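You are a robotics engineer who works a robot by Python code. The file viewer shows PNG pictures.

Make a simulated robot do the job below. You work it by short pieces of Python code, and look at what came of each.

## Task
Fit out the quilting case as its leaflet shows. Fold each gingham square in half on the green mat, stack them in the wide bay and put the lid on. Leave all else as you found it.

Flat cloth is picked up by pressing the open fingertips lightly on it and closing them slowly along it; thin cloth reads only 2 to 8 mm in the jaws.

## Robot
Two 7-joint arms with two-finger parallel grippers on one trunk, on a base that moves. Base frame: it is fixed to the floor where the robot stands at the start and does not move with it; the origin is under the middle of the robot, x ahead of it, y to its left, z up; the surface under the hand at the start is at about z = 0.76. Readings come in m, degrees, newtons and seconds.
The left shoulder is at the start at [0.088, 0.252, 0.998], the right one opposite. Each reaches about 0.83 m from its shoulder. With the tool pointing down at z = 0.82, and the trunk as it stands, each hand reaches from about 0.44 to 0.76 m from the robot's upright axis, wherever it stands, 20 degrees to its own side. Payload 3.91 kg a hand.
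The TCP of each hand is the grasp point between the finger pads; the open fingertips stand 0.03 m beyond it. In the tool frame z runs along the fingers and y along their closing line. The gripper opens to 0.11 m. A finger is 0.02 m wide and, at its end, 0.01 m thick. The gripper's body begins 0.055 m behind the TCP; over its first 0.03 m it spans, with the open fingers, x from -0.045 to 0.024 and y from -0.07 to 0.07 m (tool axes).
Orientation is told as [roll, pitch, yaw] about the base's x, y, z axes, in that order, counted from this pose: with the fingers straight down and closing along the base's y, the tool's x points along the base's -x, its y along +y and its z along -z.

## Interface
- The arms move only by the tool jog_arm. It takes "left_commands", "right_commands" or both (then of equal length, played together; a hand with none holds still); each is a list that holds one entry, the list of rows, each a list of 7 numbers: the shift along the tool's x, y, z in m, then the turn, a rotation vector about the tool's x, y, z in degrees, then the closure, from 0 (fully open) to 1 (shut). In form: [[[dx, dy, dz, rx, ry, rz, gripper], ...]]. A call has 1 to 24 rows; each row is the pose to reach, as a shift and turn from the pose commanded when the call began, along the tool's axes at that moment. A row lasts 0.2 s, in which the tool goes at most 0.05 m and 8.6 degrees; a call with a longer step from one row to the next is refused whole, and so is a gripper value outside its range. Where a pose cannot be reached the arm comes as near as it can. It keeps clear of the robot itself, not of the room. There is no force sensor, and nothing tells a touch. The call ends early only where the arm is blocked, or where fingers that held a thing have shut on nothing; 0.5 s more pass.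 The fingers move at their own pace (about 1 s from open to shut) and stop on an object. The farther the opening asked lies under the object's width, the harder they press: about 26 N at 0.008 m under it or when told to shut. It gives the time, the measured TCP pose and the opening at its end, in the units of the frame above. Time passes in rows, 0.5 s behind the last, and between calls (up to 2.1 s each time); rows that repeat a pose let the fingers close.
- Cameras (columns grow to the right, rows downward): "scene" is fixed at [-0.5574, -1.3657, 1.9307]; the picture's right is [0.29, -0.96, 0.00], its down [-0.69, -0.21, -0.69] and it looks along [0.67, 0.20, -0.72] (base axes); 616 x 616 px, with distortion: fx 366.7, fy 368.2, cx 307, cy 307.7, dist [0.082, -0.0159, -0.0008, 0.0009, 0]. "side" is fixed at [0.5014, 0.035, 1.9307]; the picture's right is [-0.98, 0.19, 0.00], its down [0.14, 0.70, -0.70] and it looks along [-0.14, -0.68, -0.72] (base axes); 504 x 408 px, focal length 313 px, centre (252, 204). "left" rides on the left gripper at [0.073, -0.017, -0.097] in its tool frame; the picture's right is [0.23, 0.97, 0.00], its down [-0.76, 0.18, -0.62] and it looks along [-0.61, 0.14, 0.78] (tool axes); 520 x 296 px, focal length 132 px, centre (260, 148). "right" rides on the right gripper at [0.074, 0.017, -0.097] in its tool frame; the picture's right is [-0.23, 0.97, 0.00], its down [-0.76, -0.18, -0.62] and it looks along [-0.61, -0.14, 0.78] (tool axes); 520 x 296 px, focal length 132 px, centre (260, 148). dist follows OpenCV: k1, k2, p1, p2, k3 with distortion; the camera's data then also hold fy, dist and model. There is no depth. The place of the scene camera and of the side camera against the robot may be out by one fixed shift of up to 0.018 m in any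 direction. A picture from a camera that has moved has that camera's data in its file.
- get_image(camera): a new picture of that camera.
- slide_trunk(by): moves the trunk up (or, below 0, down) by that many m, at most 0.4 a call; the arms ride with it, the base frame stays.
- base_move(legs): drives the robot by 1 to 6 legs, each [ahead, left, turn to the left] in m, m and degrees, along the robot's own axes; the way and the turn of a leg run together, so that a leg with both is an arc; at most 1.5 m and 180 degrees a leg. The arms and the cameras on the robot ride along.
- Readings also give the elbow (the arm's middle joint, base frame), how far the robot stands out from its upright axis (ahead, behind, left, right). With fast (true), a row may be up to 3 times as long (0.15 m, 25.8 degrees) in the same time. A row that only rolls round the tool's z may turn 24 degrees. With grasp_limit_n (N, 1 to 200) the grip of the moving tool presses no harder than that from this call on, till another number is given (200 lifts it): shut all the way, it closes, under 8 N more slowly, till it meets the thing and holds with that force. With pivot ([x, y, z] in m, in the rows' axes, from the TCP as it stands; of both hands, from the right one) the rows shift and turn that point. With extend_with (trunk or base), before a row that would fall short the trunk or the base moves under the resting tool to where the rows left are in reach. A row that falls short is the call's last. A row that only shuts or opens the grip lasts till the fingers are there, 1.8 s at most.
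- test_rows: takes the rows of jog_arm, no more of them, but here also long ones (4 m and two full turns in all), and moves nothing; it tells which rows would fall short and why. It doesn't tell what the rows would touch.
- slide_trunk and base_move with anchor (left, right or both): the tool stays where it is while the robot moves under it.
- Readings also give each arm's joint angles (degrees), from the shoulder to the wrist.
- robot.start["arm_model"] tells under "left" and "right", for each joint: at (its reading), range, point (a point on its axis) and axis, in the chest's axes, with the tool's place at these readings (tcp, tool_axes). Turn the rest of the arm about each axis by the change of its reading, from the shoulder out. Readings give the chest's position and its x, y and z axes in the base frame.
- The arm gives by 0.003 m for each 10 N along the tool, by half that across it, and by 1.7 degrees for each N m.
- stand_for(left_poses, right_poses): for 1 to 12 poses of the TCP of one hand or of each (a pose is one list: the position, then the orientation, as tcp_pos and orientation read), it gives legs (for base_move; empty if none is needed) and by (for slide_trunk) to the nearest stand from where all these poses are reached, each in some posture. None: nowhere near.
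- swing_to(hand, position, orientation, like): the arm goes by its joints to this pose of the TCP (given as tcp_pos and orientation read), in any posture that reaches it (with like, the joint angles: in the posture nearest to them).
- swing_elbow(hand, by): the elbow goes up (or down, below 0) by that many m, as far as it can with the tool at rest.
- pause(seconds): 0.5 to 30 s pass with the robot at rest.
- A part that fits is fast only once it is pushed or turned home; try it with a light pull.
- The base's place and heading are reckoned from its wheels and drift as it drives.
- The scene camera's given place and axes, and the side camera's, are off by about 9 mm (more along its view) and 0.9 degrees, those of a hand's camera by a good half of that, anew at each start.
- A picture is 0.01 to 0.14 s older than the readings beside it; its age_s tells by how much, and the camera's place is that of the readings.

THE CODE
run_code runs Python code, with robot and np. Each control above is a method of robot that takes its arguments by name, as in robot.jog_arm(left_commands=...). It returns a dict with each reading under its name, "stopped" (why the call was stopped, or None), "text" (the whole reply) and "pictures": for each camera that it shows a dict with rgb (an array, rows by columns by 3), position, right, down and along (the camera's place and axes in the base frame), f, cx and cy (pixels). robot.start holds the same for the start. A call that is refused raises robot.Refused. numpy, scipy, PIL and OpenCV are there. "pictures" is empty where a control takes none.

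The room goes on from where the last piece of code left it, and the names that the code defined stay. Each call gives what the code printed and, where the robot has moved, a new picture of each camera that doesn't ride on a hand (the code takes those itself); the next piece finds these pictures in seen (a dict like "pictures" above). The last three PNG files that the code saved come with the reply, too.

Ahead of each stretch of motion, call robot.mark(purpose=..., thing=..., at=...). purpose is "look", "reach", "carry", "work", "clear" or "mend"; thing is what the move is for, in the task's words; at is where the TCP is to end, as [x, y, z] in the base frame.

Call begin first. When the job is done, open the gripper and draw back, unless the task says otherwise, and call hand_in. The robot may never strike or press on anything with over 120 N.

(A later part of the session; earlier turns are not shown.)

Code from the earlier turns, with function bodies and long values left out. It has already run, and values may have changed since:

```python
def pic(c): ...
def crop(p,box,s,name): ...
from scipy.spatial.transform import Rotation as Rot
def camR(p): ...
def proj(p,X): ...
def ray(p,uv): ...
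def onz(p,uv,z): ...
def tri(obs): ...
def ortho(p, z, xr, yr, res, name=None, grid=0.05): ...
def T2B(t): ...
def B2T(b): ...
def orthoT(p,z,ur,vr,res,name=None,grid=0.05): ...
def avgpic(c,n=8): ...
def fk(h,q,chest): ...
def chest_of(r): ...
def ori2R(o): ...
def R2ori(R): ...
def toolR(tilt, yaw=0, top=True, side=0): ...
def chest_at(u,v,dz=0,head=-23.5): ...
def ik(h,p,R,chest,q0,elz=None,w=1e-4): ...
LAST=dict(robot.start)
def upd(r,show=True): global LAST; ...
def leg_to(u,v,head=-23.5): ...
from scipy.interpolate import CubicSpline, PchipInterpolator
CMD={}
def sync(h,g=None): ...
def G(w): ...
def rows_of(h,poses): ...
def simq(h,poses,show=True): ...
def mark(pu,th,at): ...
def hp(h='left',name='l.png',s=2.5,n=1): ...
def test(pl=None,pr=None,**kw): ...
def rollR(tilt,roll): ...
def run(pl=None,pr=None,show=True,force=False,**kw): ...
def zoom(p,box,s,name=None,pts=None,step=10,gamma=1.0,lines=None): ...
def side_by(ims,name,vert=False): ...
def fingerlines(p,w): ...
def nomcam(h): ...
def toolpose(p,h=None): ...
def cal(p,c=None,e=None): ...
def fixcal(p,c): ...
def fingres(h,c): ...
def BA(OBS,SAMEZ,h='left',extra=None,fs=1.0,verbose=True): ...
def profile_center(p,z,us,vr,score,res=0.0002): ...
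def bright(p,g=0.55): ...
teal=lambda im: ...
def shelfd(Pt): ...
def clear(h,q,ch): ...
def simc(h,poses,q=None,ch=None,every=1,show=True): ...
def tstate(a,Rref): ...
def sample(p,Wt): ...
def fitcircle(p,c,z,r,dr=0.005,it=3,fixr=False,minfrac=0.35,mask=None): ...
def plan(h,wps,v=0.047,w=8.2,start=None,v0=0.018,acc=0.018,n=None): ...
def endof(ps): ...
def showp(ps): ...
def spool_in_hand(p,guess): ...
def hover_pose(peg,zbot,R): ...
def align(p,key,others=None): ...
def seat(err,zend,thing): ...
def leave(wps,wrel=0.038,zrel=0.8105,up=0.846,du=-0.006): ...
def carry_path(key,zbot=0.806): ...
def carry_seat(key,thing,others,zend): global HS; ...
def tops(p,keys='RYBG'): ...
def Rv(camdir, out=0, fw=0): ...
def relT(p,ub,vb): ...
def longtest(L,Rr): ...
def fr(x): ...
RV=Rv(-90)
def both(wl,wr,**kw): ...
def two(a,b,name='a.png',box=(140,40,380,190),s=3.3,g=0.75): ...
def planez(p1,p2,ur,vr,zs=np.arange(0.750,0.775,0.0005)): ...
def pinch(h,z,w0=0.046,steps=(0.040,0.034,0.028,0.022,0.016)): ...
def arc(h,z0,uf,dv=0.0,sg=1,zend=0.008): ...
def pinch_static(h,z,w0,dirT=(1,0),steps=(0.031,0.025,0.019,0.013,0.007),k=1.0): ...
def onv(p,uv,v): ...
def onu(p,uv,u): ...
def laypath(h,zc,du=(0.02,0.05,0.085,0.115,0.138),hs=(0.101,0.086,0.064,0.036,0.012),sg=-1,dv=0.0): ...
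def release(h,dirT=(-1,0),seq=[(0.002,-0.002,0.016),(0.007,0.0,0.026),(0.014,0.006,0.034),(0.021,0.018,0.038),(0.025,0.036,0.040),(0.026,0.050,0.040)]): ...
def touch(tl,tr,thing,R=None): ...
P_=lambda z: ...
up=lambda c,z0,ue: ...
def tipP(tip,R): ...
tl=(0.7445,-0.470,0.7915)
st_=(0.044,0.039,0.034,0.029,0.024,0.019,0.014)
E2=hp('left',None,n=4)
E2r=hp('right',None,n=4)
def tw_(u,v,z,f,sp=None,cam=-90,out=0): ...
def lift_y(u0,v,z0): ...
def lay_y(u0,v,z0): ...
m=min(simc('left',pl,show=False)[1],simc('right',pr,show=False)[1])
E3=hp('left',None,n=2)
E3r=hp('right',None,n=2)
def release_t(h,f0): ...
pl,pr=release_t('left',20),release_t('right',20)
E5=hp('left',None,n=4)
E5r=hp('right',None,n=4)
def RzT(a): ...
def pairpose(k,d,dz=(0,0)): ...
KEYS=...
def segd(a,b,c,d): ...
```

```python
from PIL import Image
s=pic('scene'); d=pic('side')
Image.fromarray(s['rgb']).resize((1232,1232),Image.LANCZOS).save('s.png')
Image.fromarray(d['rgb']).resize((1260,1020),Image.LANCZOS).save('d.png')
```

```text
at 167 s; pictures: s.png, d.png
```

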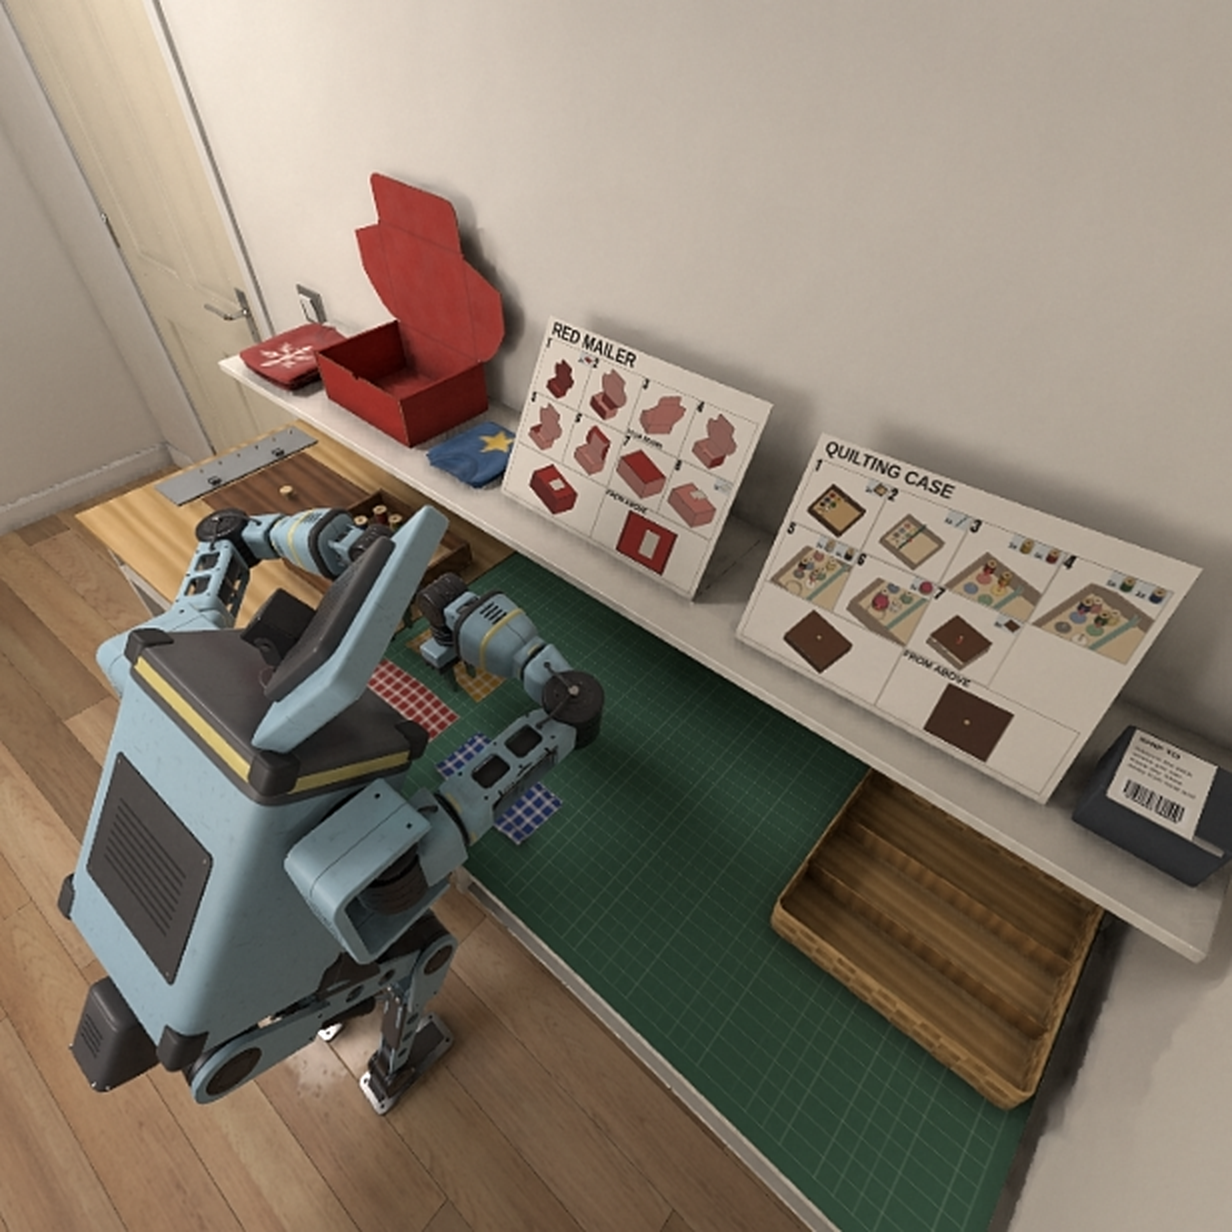

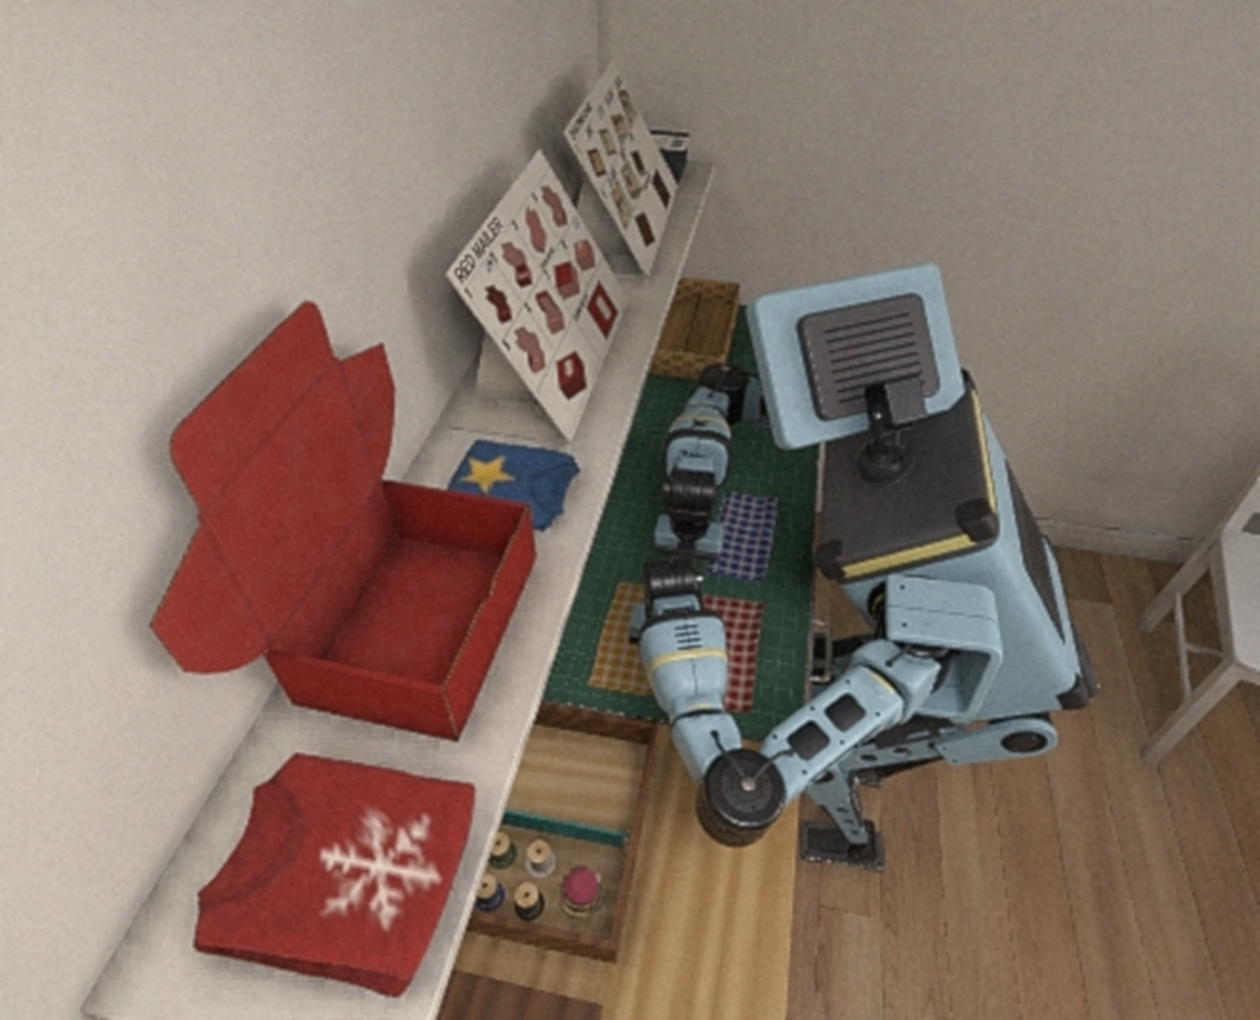

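```python
def pairplan(keys,d,g=(1.0,1.0),v=0.045,w=8.0,sp=None,acc=0.018,dz=(0,0),start=None):
    K=np.array(keys,float); kk=v/w
    dd=np.full(len(K),d) if np.isscalar(d) else np.array(d)
    def dist(a,b): return max(max(np.linalg.norm(x[0]-y[0]),np.degrees(Rot.from_matrix(x[1].T@y[1]).magnitude())*kk) for x,y in zip(a,b))
    P=[pairpose(k,x,dz) for k,x in zip(K,dd)]
    s=np.r_[0,np.cumsum([max(dist(a,b),1e-4) for a,b in zip(P[:-1],P[1:])])]
    f=PchipInterpolator(s,K); fd=PchipInterpolator(s,dd)
    ss=np.linspace(0,s[-1],300); PP=[pairpose(f(x),float(fd(x)),dz) for x in ss]
    d_=np.array([dist(a,b) for a,b in zip(PP[:-1],PP[1:])])+1e-9; cum=np.r_[0,np.cumsum(d_)]; cw=np.interp(s,ss,cum)
    vs=sp or [0.015]+[v]*(len(K)-2)+[0.008]
    vel=np.min([np.sqrt(vi**2+2*acc*np.abs(cum-ci)) for vi,ci in zip(vs,cw)],0); vel=np.minimum(vel,v)
    tt=np.r_[0,np.cumsum(d_/((vel[1:]+vel[:-1])/2))]; N=max(1,int(np.ceil(tt[-1]-1e-6)))
    si=np.clip(np.interp(np.arange(1,N+1)/N*tt[-1],tt,ss),0,s[-1]); si[-1]=s[-1]
    Q=[pairpose(f(x),float(fd(x)),dz) for x in si]
    return [(q[0][0],q[0][1],g[0]) for q in Q],[(q[1][0],q[1][1],g[1]) for q in Q]
def emu(poses,stand):
    # poses as they would be from stand (u,v,headT) -> the same poses against the robot as it stands now
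    x,y,h=LAST['robot x, y, heading']; hb=stand[2]-23.5
    Rz=Rot.from_euler('z',h-hb,degrees=True).as_matrix(); o=T2B([stand[0],stand[1],0])
    return [(np.array([x,y,0])+Rz@(p-o),Rz@R,g) for p,R,g in poses]
ST=(0.08,-0.22,-25)
KB=[(0.58,-0.55,0.88,70,15,5,10,0),(0.66,-0.46,0.878,15,44,8,5,10),(0.69,-0.375,0.852,0,35,8,0,10),(0.69,-0.335,0.828,0,27,7,0,9),(0.69,-0.29,0.80,0,18,5,0,8),(0.69,-0.25,0.785,0,10,5,0,5)]
K0=(0.39,-0.525,0.90,65,0,0,0,0)
pl,pr=pairplan([K0]+KB,0.192)
print(len(pl))
ch=chest_at(ST[0],ST[1],LAST['chest position'][2]-robot.start['chest position'][2],ST[2]-23.5)
a=pairpose(K0,0.192)
ql,_=simc('left',[(a[0][0],a[0][1],1)],ch=ch); qr,_=simc('right',[(a[1][0],a[1][1],1)],ch=ch)
print(simc('left',pl,q=ql,ch=ch,every=2)[1]); print(simc('right',pr,q=qr,ch=ch,every=2)[1])
l0=[(a[0][0],a[0][1],1)]; r0=[(a[1][0],a[1][1],1)]
print(test(emu(l0+pl[:23],ST),emu(r0+pr[:23],ST)))
```

```text
20
[ 0.431 -0.438  0.93 ] [135.   5. -79. 100. -79. 100.   7.] e0.0000 el [ 0.565 -0.167  1.059] wr [ 0.431 -0.438  1.12 ] clear 0.039
[ 0.349 -0.612  0.93 ] [ 130.   56.  -71.  126.  105. -106.  -17.] e0.0000 el [ 0.132 -0.81   1.026] wr [ 0.349 -0.612  1.12 ] clear 0.246
[ 0.483 -0.447  0.923] [135.   7. -81.  95. -84. 101.   2.] e0.0000 el [ 0.569 -0.16   1.06 ] wr [ 0.47  -0.447  1.113] clear 0.036
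[ 0.562 -0.457  0.913] [135.   8. -85.  85. -91.  99.  -8.] e0.0000 el [ 0.571 -0.155  1.061] wr [ 0.528 -0.458  1.1  ] clear 0.031
[ 0.63  -0.456  0.907] [ 136.   11.  -90.   84. -102.   93.  -15.] e0.0000 el [ 0.576 -0.138  1.063] wr [ 0.56  -0.446  1.083] clear 0.018
[ 0.666 -0.446  0.905] [ 136.   18.  -92.   91. -111.   83.  -25.] e0.0000 el [ 0.589 -0.099  1.058] wr [ 0.576 -0.407  1.067] clear 0.010
[ 0.695 -0.437  0.903] [ 134.   26.  -92.   95. -116.   70.  -39.] e0.0000 el [ 0.597 -0.054  1.045] wr [ 0.604 -0.363  1.052] clear 0.002
[ 0.724 -0.426  0.9  ] [ 131.   32.  -91.   94. -112.   56.  -59.] e0.0000 el [ 0.599 -0.015  1.027] wr [ 0.649 -0.32   1.039] clear -0.001
[ 0.76  -0.403  0.896] [126.  36. -85.  84. -93.  52. -94.] e0.0000 el [0.599 0.003 1.008] wr [ 0.715 -0.281  1.034] clear 0.006
[ 0.782 -0.352  0.873] [ 125.   38.  -84.   78.  -84.   61. -114.] e0.0000 el [0.597 0.017 1.003] wr [ 0.756 -0.247  1.03 ] clear 0.011
[ 0.783 -0.285  0.83 ] [ 126.   41.  -89.   78.  -85.   72. -118.] e0.0000 el [0.595 0.033 1.005] wr [ 0.767 -0.223  1.01 ] clear 0.025
[ 0.783 -0.245  0.814] [ 127.   43.  -93.   79.  -88.   77. -118.] e0.0000 el [0.593 0.043 1.008] wr [ 0.767 -0.212  1.001] clear 0.027
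-0.0009287570213431795
[ 0.411 -0.624  0.923] [ 129.   50.  -73.  117.   97. -104.  -25.] e0.0000 el [ 0.166 -0.8    1.023] wr [ 0.4   -0.62   1.113] clear 0.195
[ 0.497 -0.636  0.913] [ 128.   41.  -76.  102.   88. -100.  -35.] e0.0000 el [ 0.215 -0.778  1.021] wr [ 0.471 -0.626  1.101] clear 0.124
[ 0.559 -0.632  0.909] [128.  32. -78.  88.  84. -97. -36.] e0.0000 el [ 0.257 -0.75   1.022] wr [ 0.528 -0.621  1.096] clear 0.067
[ 0.559 -0.605  0.909] [128.  30. -77.  90.  85. -97. -20.] e0.0000 el [ 0.266 -0.743  1.02 ] wr [ 0.528 -0.598  1.096] clear 0.067
[ 0.555 -0.568  0.908] [127.  28. -76.  93.  84. -97.   0.] e0.0000 el [ 0.276 -0.734  1.018] wr [ 0.521 -0.562  1.095] clear 0.074
[ 0.555 -0.519  0.908] [127.  23. -76.  96.  83. -98.  22.] e0.0000 el [ 0.297 -0.714  1.018] wr [ 0.518 -0.513  1.094] clear 0.077
[ 0.572 -0.45   0.903] [127.  13. -77.  90.  82. -98.  43.] e0.0000 el [ 0.335 -0.665  1.019] wr [ 0.538 -0.445  1.09 ] clear 0.058
[ 0.589 -0.368  0.878] [125.   1. -79.  83.  80. -96.  56.] e0.0000 el [ 0.366 -0.604  1.007] wr [ 0.556 -0.368  1.065] clear 0.045
[ 0.59  -0.294  0.832] [122. -10. -82.  75.  77. -93.  59.] e0.0000 el [ 0.382 -0.542  0.986] wr [ 0.563 -0.294  1.02 ] clear 0.063
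[ 0.591 -0.25   0.815] [121. -18. -83.  65.  78. -93.  58.] e0.0000 el [ 0.387 -0.493  0.98 ] wr [ 0.575 -0.25   1.004] clear 0.067
0.045117373199619414
right hand would fall short: row 20, 21 (row 20: the arm would meet the robot's body; short by 0.005 m and 0.0 degrees; no clear posture reaches the last pose from here; it does with the base 0.071 m ahead and 0.071 to the left; it does with the tool turned by [30.0, 1.0, 3.0] degrees about the base axes; with extend_with the robot looks for a place from which the rows are in reach)
at 167 s; pictures: scene, side
```

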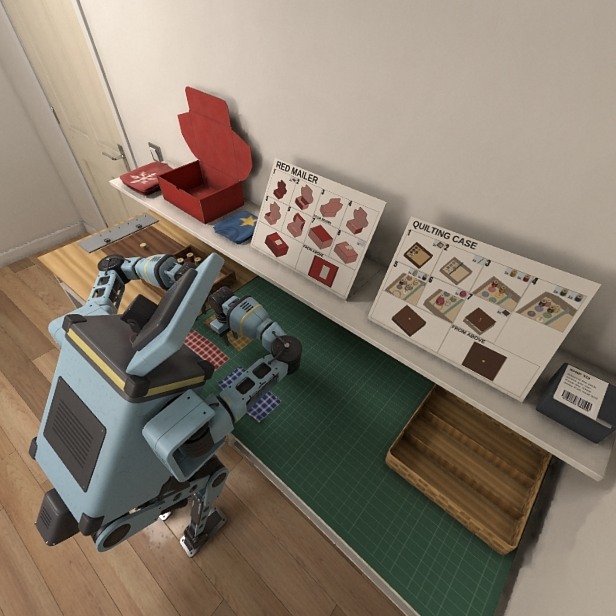

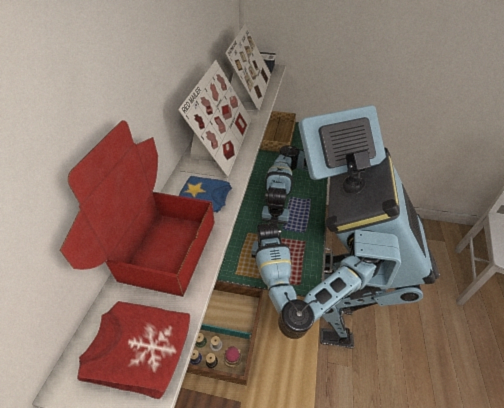

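```python
import time
def pk(u0,u1,z,R=RV): return [(T2B([u0,-0.470,z]),R,1)],[(T2B([u1,-0.6625,z]),R,1)]
KB=[(0.58,-0.55,0.88,70,15,5,10,0),(0.66,-0.46,0.878,15,44,8,5,10),(0.69,-0.375,0.852,0,35,8,0,10),(0.69,-0.335,0.828,0,27,7,0,9),(0.69,-0.29,0.80,0,18,5,0,8),(0.69,-0.238,0.783,0,10,5,0,5)]
def seq():
    L=[];R_=[]
    for a,b in [pk(0.412,0.406,0.93),pk(0.412,0.406,0.79),pk(0.43,0.425,0.92),pk(0.569,0.563,0.85),pk(0.569,0.563,0.79)]:
        L+=a;R_+=b
    for k in KB:
        q=pairpose(k,0.192); L.append((q[0][0],q[0][1],1)); R_.append((q[1][0],q[1][1],1))
    return L,R_
L,R_=seq()
for st in [(0.08,-0.22,-20),(0.08,-0.22,-15),(0.06,-0.26,-20),(0.06,-0.26,-15),(0.05,-0.28,-10),(0.08,-0.18,-25),(0.1,-0.18,-20),(0.03,-0.32,-10),(0.03,-0.32,-5)]:
    t0=time.time(); print(st,np.hypot(st[0]-0.347,st[1]+0.444).round(3),test(emu(L,st),emu(R_,st))[:230],round(time.time()-t0,1))
```

```text
(0.08, -0.22, -20) 0.349 every row is in reach 0.1
(0.08, -0.22, -15) 0.349 left hand would fall short: row 1 (row 1: the arm would meet the robot's body; short by 0.009 m and 0.0 degrees; another posture of the arm reaches the last pose; with extend_with the robot looks for a place from which the rows ar 0.3
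(0.06, -0.26, -20) 0.341 right hand would fall short: row 11 (row 11: the arm would meet the robot's body; short by 0.043 m and 3.0 degrees; no clear posture reaches the last pose from here; it does with the base 0.0 m ahead and 0.1 to the left; it does w 0.5
(0.06, -0.26, -15) 0.341 every row is in reach 0.1
(0.05, -0.28, -10) 0.339 every row is in reach 0.1
(0.08, -0.18, -25) 0.375 every row is in reach 0.1
(0.1, -0.18, -20) 0.362 left hand would fall short: row 1, 2, 3 (row 1: the arm would meet the robot's body; short by 0.02 m and 1.0 degrees; another posture of the arm reaches the last pose; with extend_with the robot looks for a place from which the ro 0.3
(0.03, -0.32, -10) 0.34 right hand would fall short: row 11 (row 11: the arm would meet the robot's body; short by 0.033 m and 2.0 degrees; no clear posture reaches the last pose from here; it does with the base 0.0 m ahead and 0.1 to the left; it does w 0.5
(0.03, -0.32, -5) 0.34 every row is in reach 0.1
at 167 s; pictures: scene, side
```

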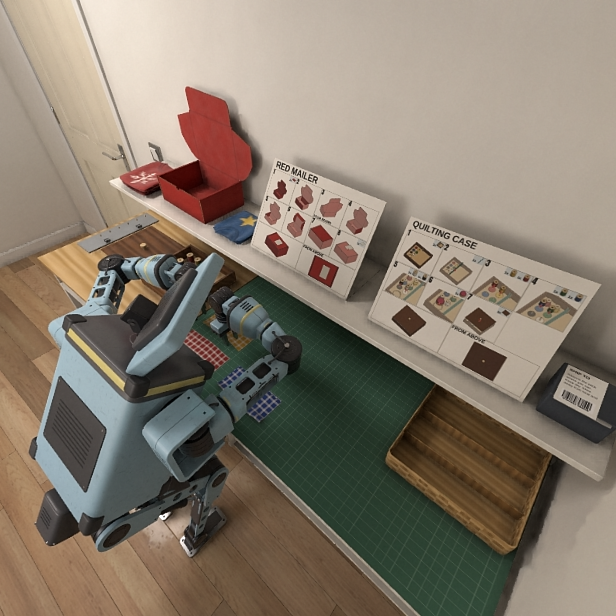

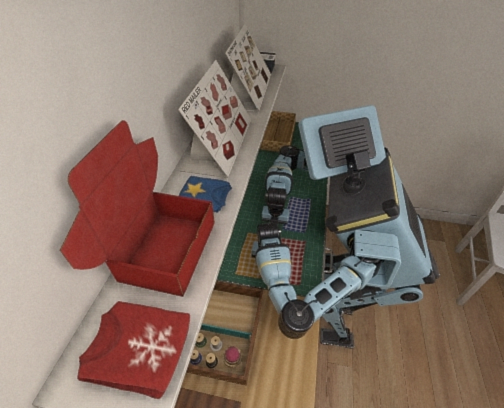

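```python
heads=[-32,-29,-26,-23,-20,-17,-14,-11,-8,-5,-2]
print('            ',heads)
for u in (0.02,0.05,0.08):
    for v in (-0.32,-0.27,-0.22,-0.17):
        row=''
        for hd in heads:
            tx=test(emu(L,(u,v,hd)),emu(R_,(u,v,hd)))
            row+='  ok ' if tx.startswith('every') else ('  '+('L' if 'left hand' in tx else '-')+('R' if 'right hand' in tx else '-')+' ')
        print(u,v,'%.3f'%np.hypot(u-0.347,v+0.444),row)
```

```text
[-32, -29, -26, -23, -20, -17, -14, -11, -8, -5, -2]
0.02 -0.32 0.350   -R   -R   -R   -R   -R   -R   -R   -R   -R   LR   LR 
0.02 -0.27 0.370   -R   -R   -R   -R   -R   -R   -R   ok   L-   LR   LR 
0.02 -0.22 0.396   -R   -R   -R   -R   -R   -R   L-   L-   LR   LR   LR 
0.02 -0.17 0.427   -R   -R   -R   -R   L-   L-   L-   LR   LR   LR   LR 
0.05 -0.32 0.322   -R   -R   -R   -R   -R   -R   -R   -R   -R   ok   ok 
0.05 -0.27 0.344   -R   -R   -R   -R   -R   -R   -R   ok   ok   L-   L- 
0.05 -0.22 0.372   -R   -R   -R   -R   -R   ok   L-   L-   L-   L-   LR 
0.05 -0.17 0.404   -R   -R   -R   ok   L-   L-   L-   L-   LR   LR   LR 
0.08 -0.32 0.294   -R   -R   -R   -R   -R   -R   -R   -R   ok   ok   ok 
0.08 -0.27 0.319   -R   -R   -R   -R   -R   -R   ok   ok   L-   L-   L- 
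0.08 -0.22 0.349   -R   -R   -R   -R   ok   ok   L-   L-   L-   L-   L- 
0.08 -0.17 0.383   -R   -R   ok   ok   L-   L-   L-   L-   L-   L-   L-
at 167 s; pictures: scene, side
```

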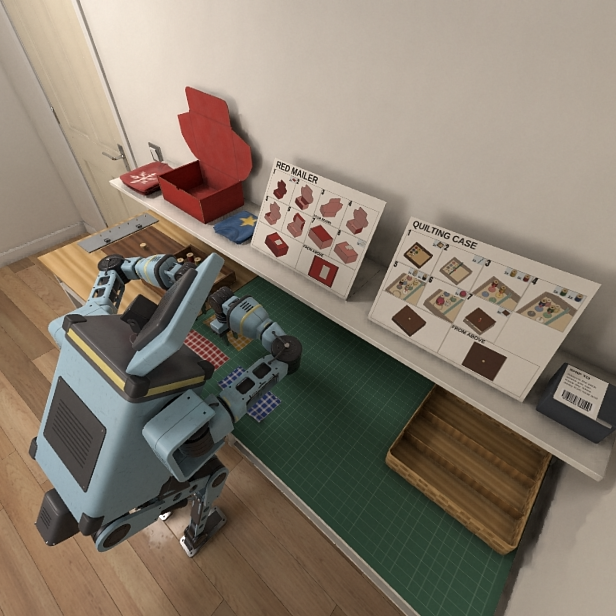

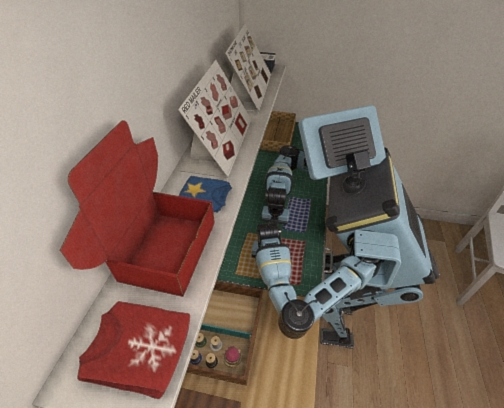

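```python
for st in [(0.08,-0.22,-14),(0.08,-0.22,-11),(0.08,-0.22,-8),(0.08,-0.22,-23),(0.05,-0.27,-5),(0.05,-0.27,-14)]:
    print(st,test(emu(L,st),emu(R_,st))[:130])
dzc=LAST['chest position'][2]-robot.start['chest position'][2]
for ST in [(0.08,-0.22,-18),(0.055,-0.27,-10),(0.065,-0.245,-14)]:
    ch=chest_at(ST[0],ST[1],dzc,ST[2]-23.5)
    K0=(0.42,-0.566,0.89,90,0,0,0,0)
    pl,pr=pairplan([K0]+KB,0.192); a=pairpose(K0,0.192)
    ql,_=simc('left',[(a[0][0],a[0][1],1)],ch=ch,show=False); qr,_=simc('right',[(a[1][0],a[1][1],1)],ch=ch,show=False)
    print(ST,len(pl),simc('left',pl,q=ql,ch=ch,show=False),simc('right',pr,q=qr,ch=ch,show=False))
```

```text
(0.08, -0.22, -14) left hand would fall short: row 1, 2, 3 (row 1: the arm would meet the robot's body; short by 0.017 m and 1.0 degrees; another pos
(0.08, -0.22, -11) left hand would fall short: row 1, 2, 3, 4, 5, 6 (row 1: the arm would meet the robot's body; short by 0.036 m and 1.0 degrees; an
(0.08, -0.22, -8) left hand would fall short: row 1, 2, 3, 4, 5, 6, 7 (row 1: the arm would meet the robot's body; short by 0.056 m and 1.0 degrees;
(0.08, -0.22, -23) right hand would fall short: row 11 (row 11: the arm would meet the robot's body; short by 0.015 m and 1.0 degrees; no clear postu
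(0.05, -0.27, -5) left hand would fall short: row 1, 2, 3, 4, 5, 6 (row 1: the arm would meet the robot's body; short by 0.023 m and 0.0 degrees; an
(0.05, -0.27, -14) right hand would fall short: row 11 (row 11: the arm would meet the robot's body; short by 0.006 m and 0.0 degrees; no clear postu
(0.08, -0.22, -18) 20 (array([ 125.8718,   31.2852,  -90.8149,   69.8596,  -88.3898,   78.1601, -123.1346]), np.float64(0.0013243388949477214)) (array([120.4167, -10.0629, -83.4598,  73.629 ,  78.1723, -93.5141,  64.6684]), np.float64(0.04463154049172325))
(0.055, -0.27, -10) 20 (array([ 124.0714,   18.7312,  -86.6745,   50.9645,  -88.9954,   80.6629, -137.6991]), np.float64(0.003825056130395958)) (array([121.0422,  -8.8921, -83.5708,  69.2717,  78.3557, -93.0751,  67.2691]), np.float64(0.04463280407473278))
(0.065, -0.245, -14) 20 (array([ 124.7543,   25.1715,  -88.588 ,   60.5024,  -88.6126,   79.4987, -130.489 ]), np.float64(0.003828148119086029)) (array([120.6983,  -9.7569, -83.4031,  70.7909,  78.1365, -93.2924,  65.5739]), np.float64(0.04463217265084952))
at 167 s; pictures: scene, side
```

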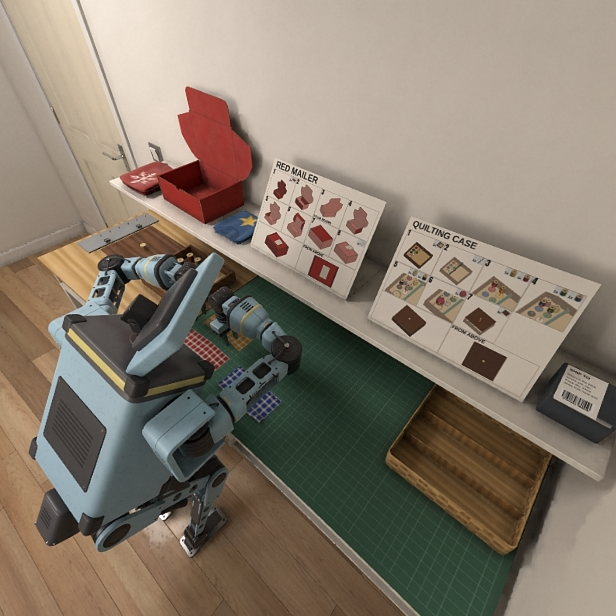

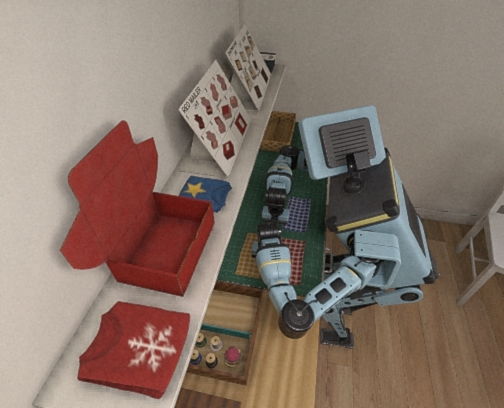

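```python
for st in [(-0.005,-0.70,0),(-0.005,-0.74,0),(-0.005,-0.78,0)]:
    Lq=[(T2B([0.43,-0.50,0.855]),RV,1)]+[(T2B([0.412,-0.75,z]),RV,1) for z in (0.83,0.79,0.86,0.93)]
    Rq=[(T2B([0.43,-0.70,0.855]),RV,1)]+[(T2B([0.406,-0.941,z]),RV,1) for z in (0.83,0.79,0.86,0.93)]
    print(st,test(emu(Lq,st),emu(Rq,st))[:200])
pr_=cal(hp('right',None,n=3)); pl_=cal(hp('left',None,n=3))
orthoT(pr_,0.768,(0.33,0.72),(-1.02,-0.40),0.0006,'r.png'); orthoT(pl_,0.768,(0.33,0.72),(-1.02,-0.40),0.0006,'l.png')
```

```text
(-0.005, -0.7, 0) every row is in reach
(-0.005, -0.74, 0) every row is in reach
(-0.005, -0.78, 0) every row is in reach
at 167 s; pictures: scene, side, r.png, l.png
```

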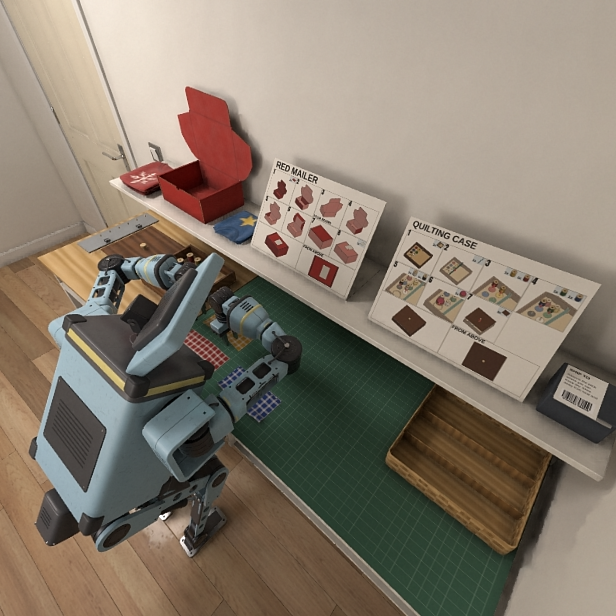

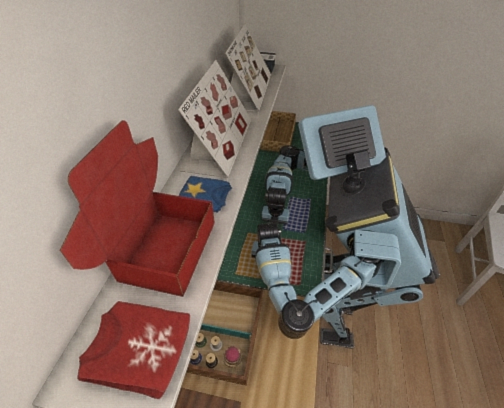

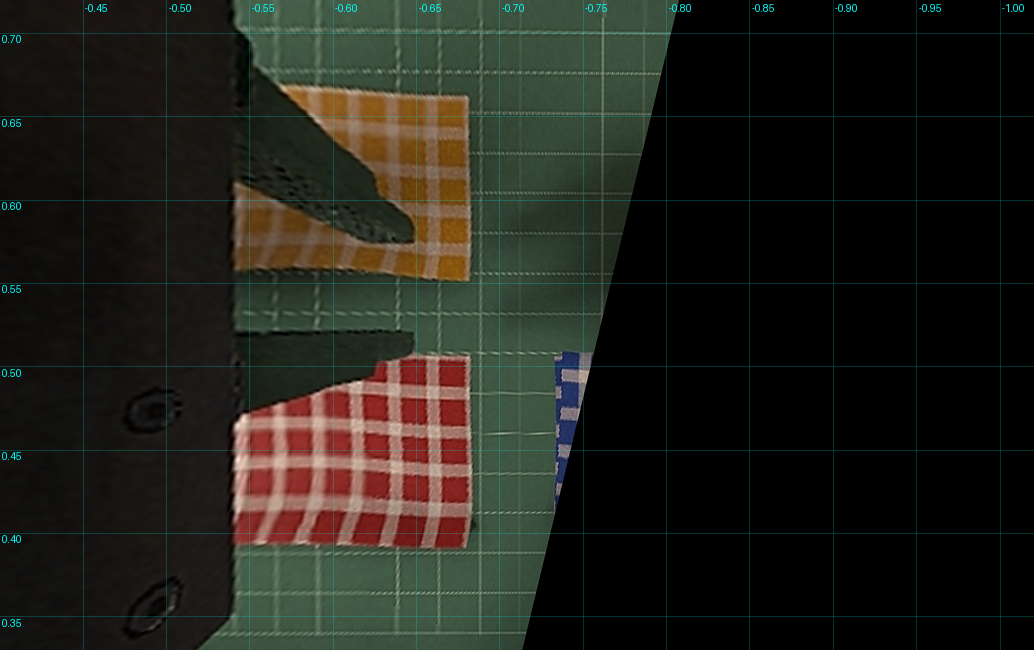

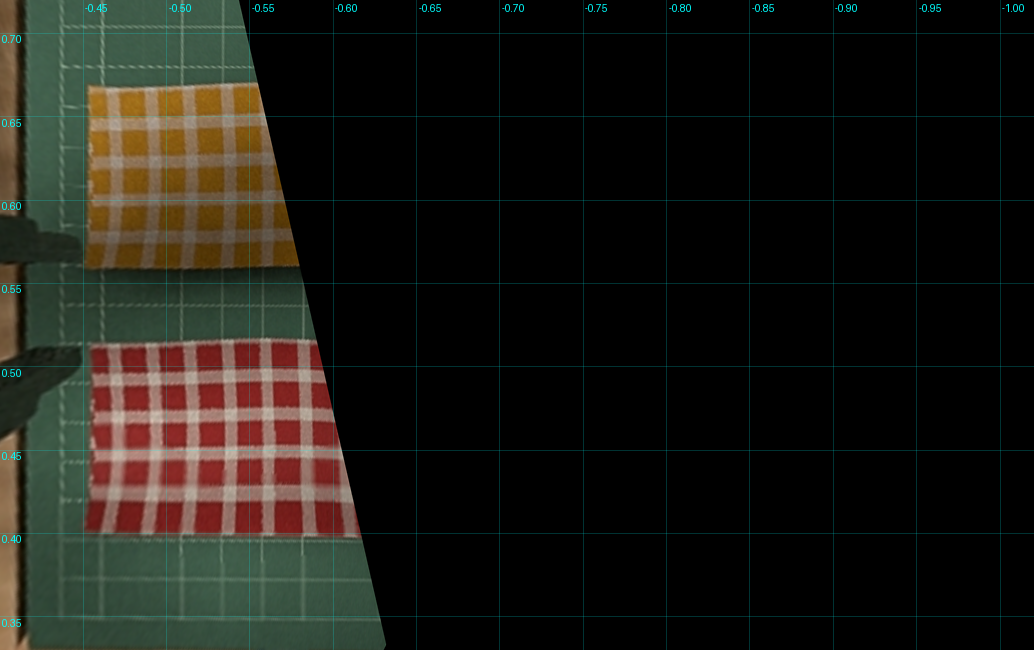

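```python
mark('reach','blue gingham square',(0.412,-0.75,0.826))
lg=leg_to(-0.005,-0.72); print(lg)
upd(robot.base_move(legs=[lg])); sync('left'); sync('right')
wl=[((0.416,-0.66,0.852),RV,G(0.036)),((0.412,-0.75,0.826),RV,G(0.036))]
wr=[((0.410,-0.852,0.852),RV,G(0.036)),((0.406,-0.942,0.826),RV,G(0.036))]
pl,pr=both(wl,wr); print(len(pl)); run(pl,pr)
pr_=cal(hp('right',None,n=3)); pl_=cal(hp('left',None,n=3))
a=orthoT(pl_,0.770,(0.35,0.55),(-0.85,-0.65),0.0004,None,0.02); b=orthoT(pr_,0.770,(0.35,0.55),(-1.02,-0.82),0.0004,None,0.02)
I=Image.new('RGB',(a.width+b.width,a.height)); I.paste(a,(0,0)); I.paste(b,(a.width,0)); I.save('l.png')
```

```text
[-0.11234948920426034, -0.019062869967695045, 0.1999999999999993]
left T [ 0.4325 -0.488   0.8545] w 0.0352 elbowT [ 0.299 -0.213  0.998] q [122.5, 55.0, -78.5, 124.3, -86.4, 98.3, -20.3] ori [0.0, 0.1, 66.6]
right T [ 0.4259 -0.6811  0.8554] w 0.035 elbowT [ 0.415 -0.987  1.008] q [125.7, 7.5, -83.0, 101.3, 91.4, -96.8, 3.7] ori [-0.2, -0.1, 66.5]
t 168.5 base [-0.2912, -0.6586, -23.6] chest [-0.2269, -0.6866, 1.015]
8
left T [ 0.4123 -0.7501  0.8259] err mm [ 0.3 -0.1 -0.1] deg [ 0.1 -0.2 -0. ] w 0.0352 el [ 0.415 -0.443  0.988] q [122.  10. -85. 106. -92.  96.   6.] chestz 1.0157 t 171.0
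right T [ 0.4051 -0.942   0.826 ] err mm [-0.9  0.   0. ] deg [-0.2 -0.1  0. ] w 0.035 el [ 0.295 -1.228  0.985] q [119.  55. -80. 130.  90. -96. -15.] chestz 1.0157 t 171.0
at 171 s; pictures: scene, side, l.png
```

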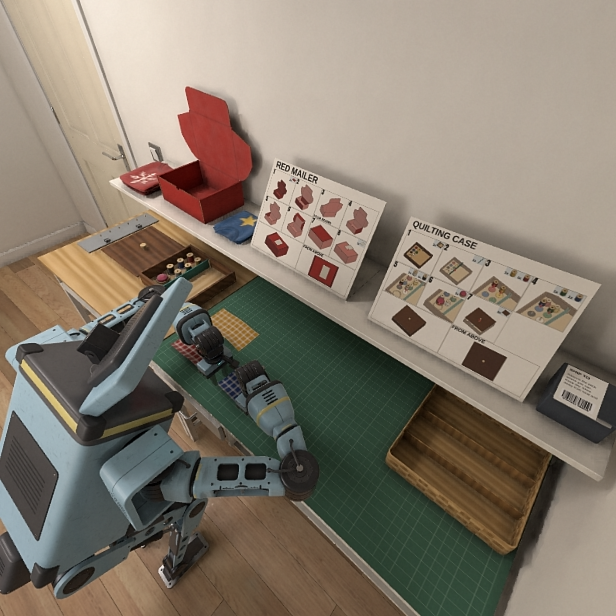

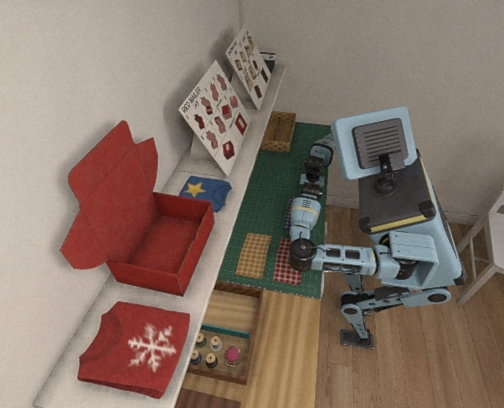

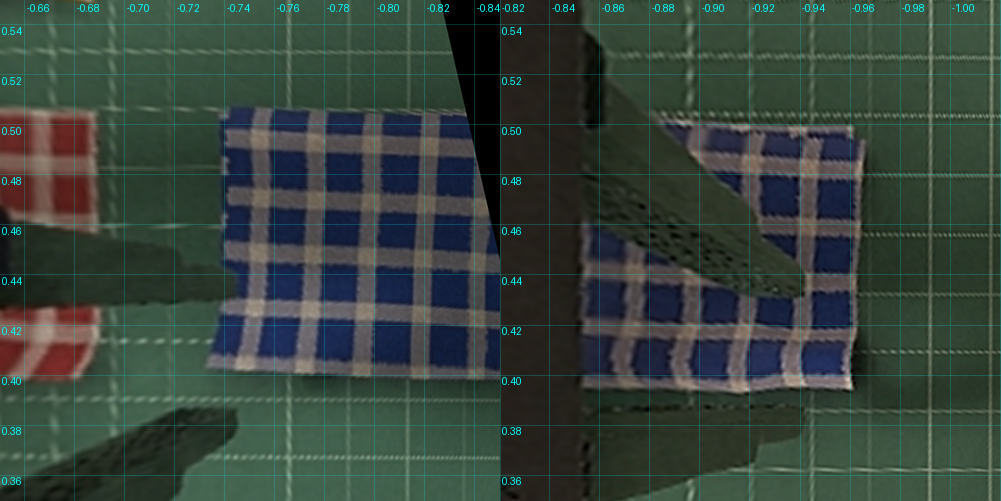

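```python
ex=touch((0.411,-0.756,0.7935),(0.4045,-0.944,0.7945),'blue gingham square'); print(ex)
zl=B2T(LAST['left_tcp_pos'])[2]; zr=B2T(LAST['right_tcp_pos'])[2]; print(zl,zr)
```

```text
left T [ 0.4114 -0.7563  0.7936] err mm [ 0.4 -0.3  0.1] deg [ 0.1 -0.2 -0. ] w 0.0352 el [ 0.414 -0.448  0.97 ] q [119.   9. -88. 105. -96.  93.   6.] chestz 1.0158 t 172.2
right T [ 0.4039 -0.9439  0.7949] err mm [-0.6  0.1  0.4] deg [-0.2 -0.1 -0.1] w 0.035 el [ 0.291 -1.23   0.97 ] q [115.  55. -82. 130.  85. -93. -16.] chestz 1.0158 t 172.2
[np.float64(9.999999999998899e-05), np.float64(0.00040000000000006697)]
0.7936 0.7949
at 172 s; pictures: scene, side
```

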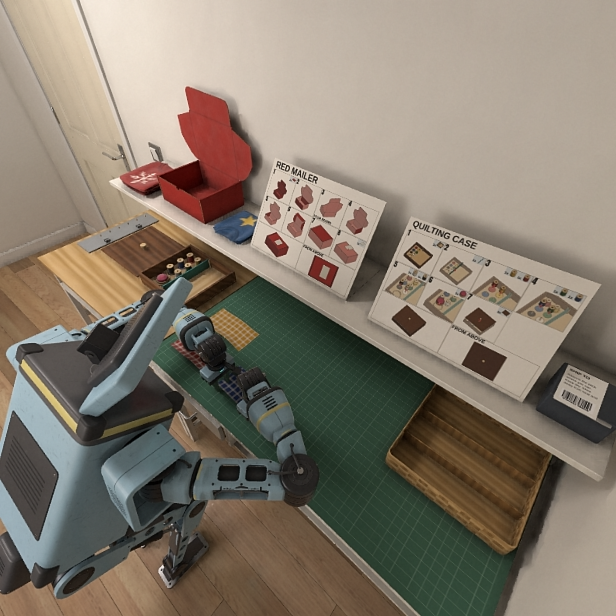

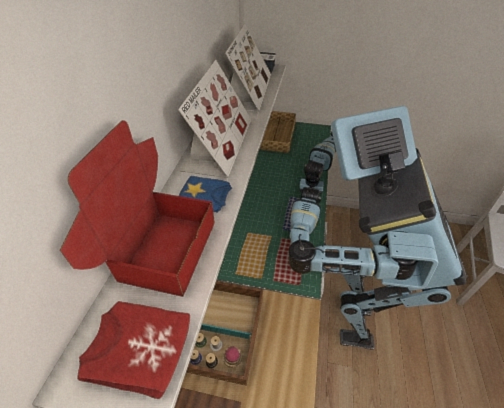

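```python
mark('reach','blue gingham square',(0.427,-0.756,0.792))
run(pinch_static('left',0.7920,0.036),pinch_static('right',0.7930,0.036))
a=hp('left',None); b=hp('right',None)
two(a,b,'l.png',(130,40,390,296),2.5)
```

```text
left T [ 0.4273 -0.7556  0.7926] err mm [-0.2  0.4  0.6] deg [ 0.  -0.2 -0. ] w 0.002 el [ 0.415 -0.448  0.969] q [120.   9. -87. 102. -96.  93.   3.] chestz 1.0148 t 173.8
right T [ 0.4182 -0.9435  0.7947] err mm [-2.8  0.5  1.7] deg [-0.   0.2  0.2] w 0.0022 el [ 0.296 -1.227  0.973] q [117.  54. -83. 127.  86. -93. -18.] chestz 1.0148 t 173.8
at 174 s; pictures: scene, side, l.png
```

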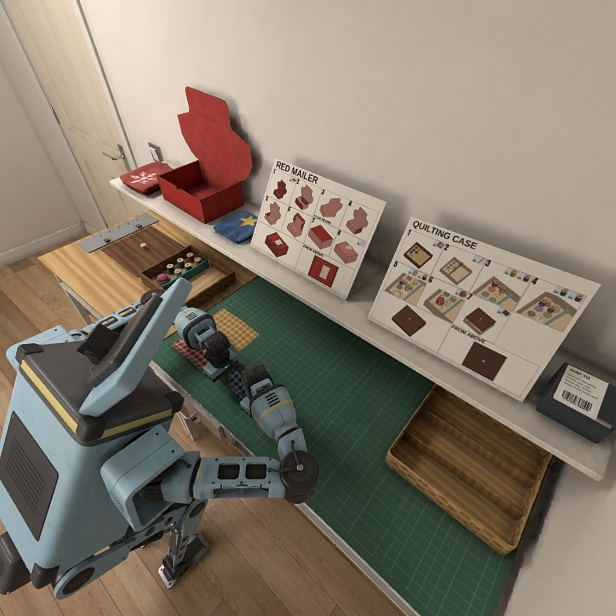

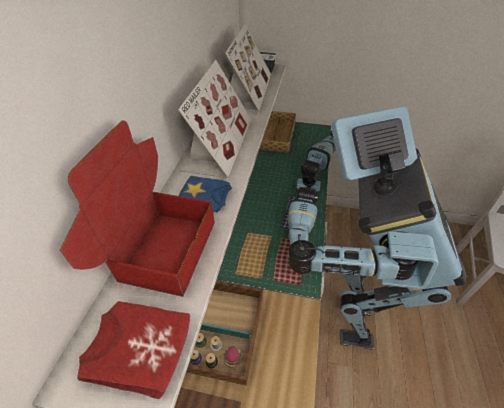

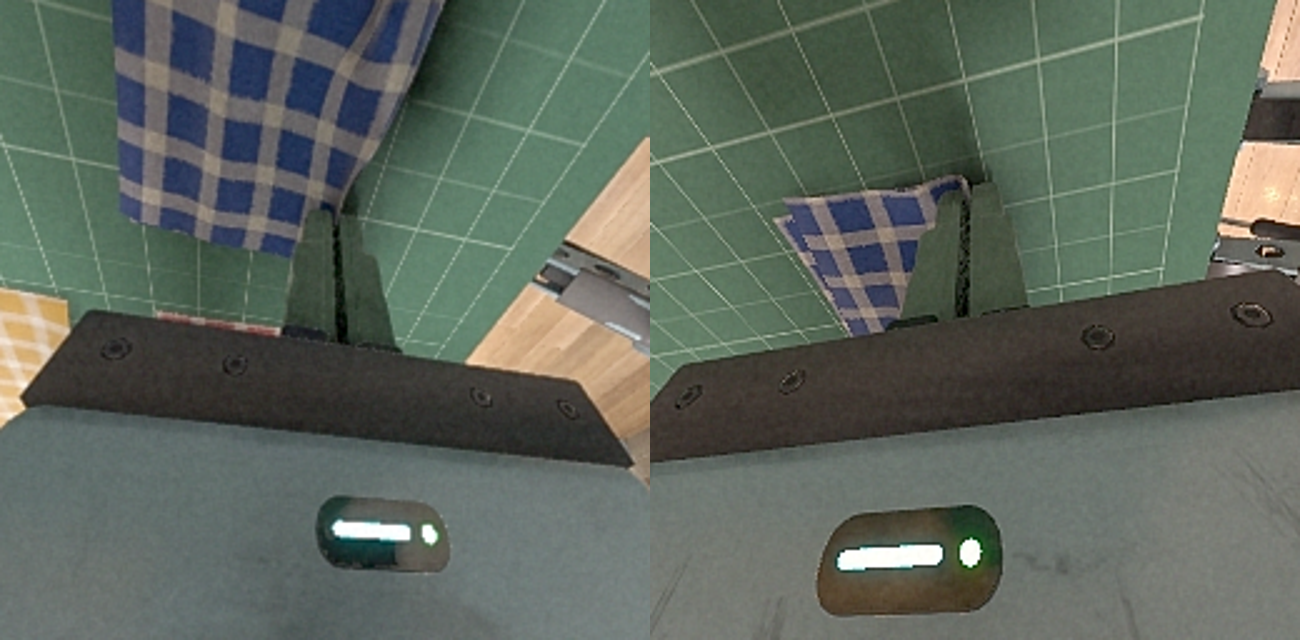

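```python
def liftw(h,du=(0.004,0.018,0.035),zs=(0.83,0.88,0.925),dv=0):
    c=B2T(CMD[h]['p']); return [((c[0]+d,c[1]+dv*d/du[-1],z),None,1.0) for d,z in zip(du,zs)]
pl,pr=both(liftw('left',dv=-0.001),liftw('right',dv=0.001),v=0.03,v0=0.008,acc=0.008); print(len(pl))
mark('carry','blue gingham square',B2T(pl[-1][0])); run(pl,pr)
a=hp('left',None); b=hp('right',None)
two(a,b,'l.png',(130,0,390,256),2.5)
```

```text
7
left T [ 0.4631 -0.7564  0.9253] err mm [0.6 0.6 0.3] deg [ 0.1 -0.2  0.1] w 0.002 el [ 0.413 -0.457  1.059] q [134.   7. -81.  92. -82. 100.  -4.] chestz 1.0166 t 175.7
right T [ 0.4553 -0.9435  0.9253] err mm [-0.7 -0.5  0.3] deg [-0.1  0.1  0.2] w 0.0022 el [ 0.317 -1.207  1.032] q [ 130.   49.  -76.  116.  101. -105.  -22.] chestz 1.0166 t 175.7
at 176 s; pictures: scene, side, l.png
```

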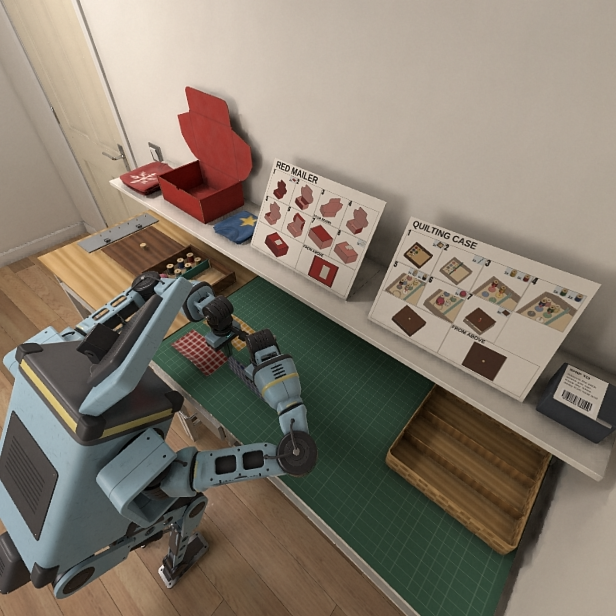

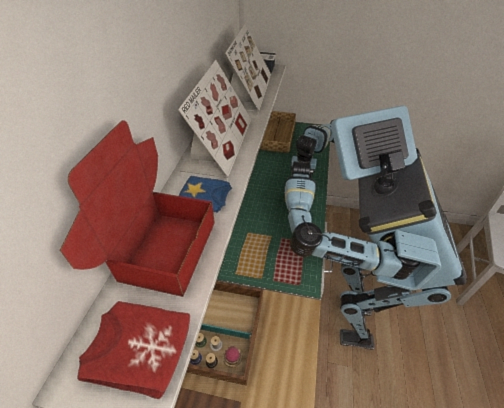

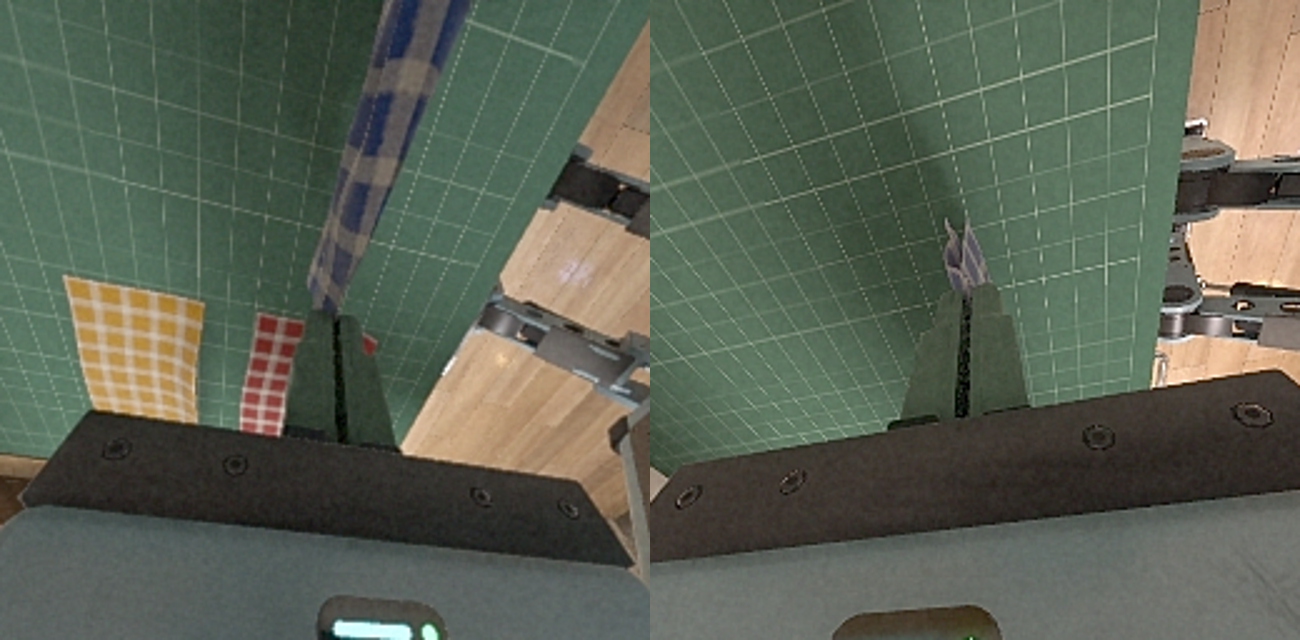

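```python
def legs_to(pts):
    keep=LAST['robot x, y, heading']; out=[]
    for u,v,hd in pts:
        out.append(leg_to(u,v,hd)); p=T2B([u,v,0]); LAST['robot x, y, heading']=[p[0],p[1],hd]
    LAST['robot x, y, heading']=keep
    return out
lg=legs_to([(-0.005,-0.40,-23.5),(0.065,-0.245,-38.5)]); print(lg)
mark('carry','blue gingham square',(0.507,-0.402,0.925))
upd(robot.base_move(legs=lg)); sync('left'); sync('right')
x,y,h=LAST['robot x, y, heading']; print(B2T([x,y,0]),h+23.5)
Pl=cal(hp('left','l.png',n=3)); Pr=cal(hp('right','r.png',n=3))
```

```text
[[-0.0004409358404329589, 0.3201590652355492, 0.10000000000000142], [0.04931027962601695, 0.1632766712582548, -15.0]]
left T [ 0.5097 -0.3955  0.9251] w 0.002 elbowT [ 0.538 -0.093  1.058] q [133.8, 7.1, -80.9, 91.6, -81.5, 99.8, -3.8] ori [-0.2, -0.1, 51.8]
right T [ 0.4545 -0.5734  0.9252] w 0.002 elbowT [ 0.254 -0.792  1.032] q [130.0, 49.2, -75.5, 115.7, 100.7, -104.8, -22.1] ori [0.0, 0.1, 51.9]
t 181.2 base [-0.0351, -0.2412, -38.4] chest [0.0206, -0.2903, 1.0168]
[ 0.064  -0.2352  0.    ] -14.899999999999999
at 182 s; pictures: scene, side, l.png, r.png
```

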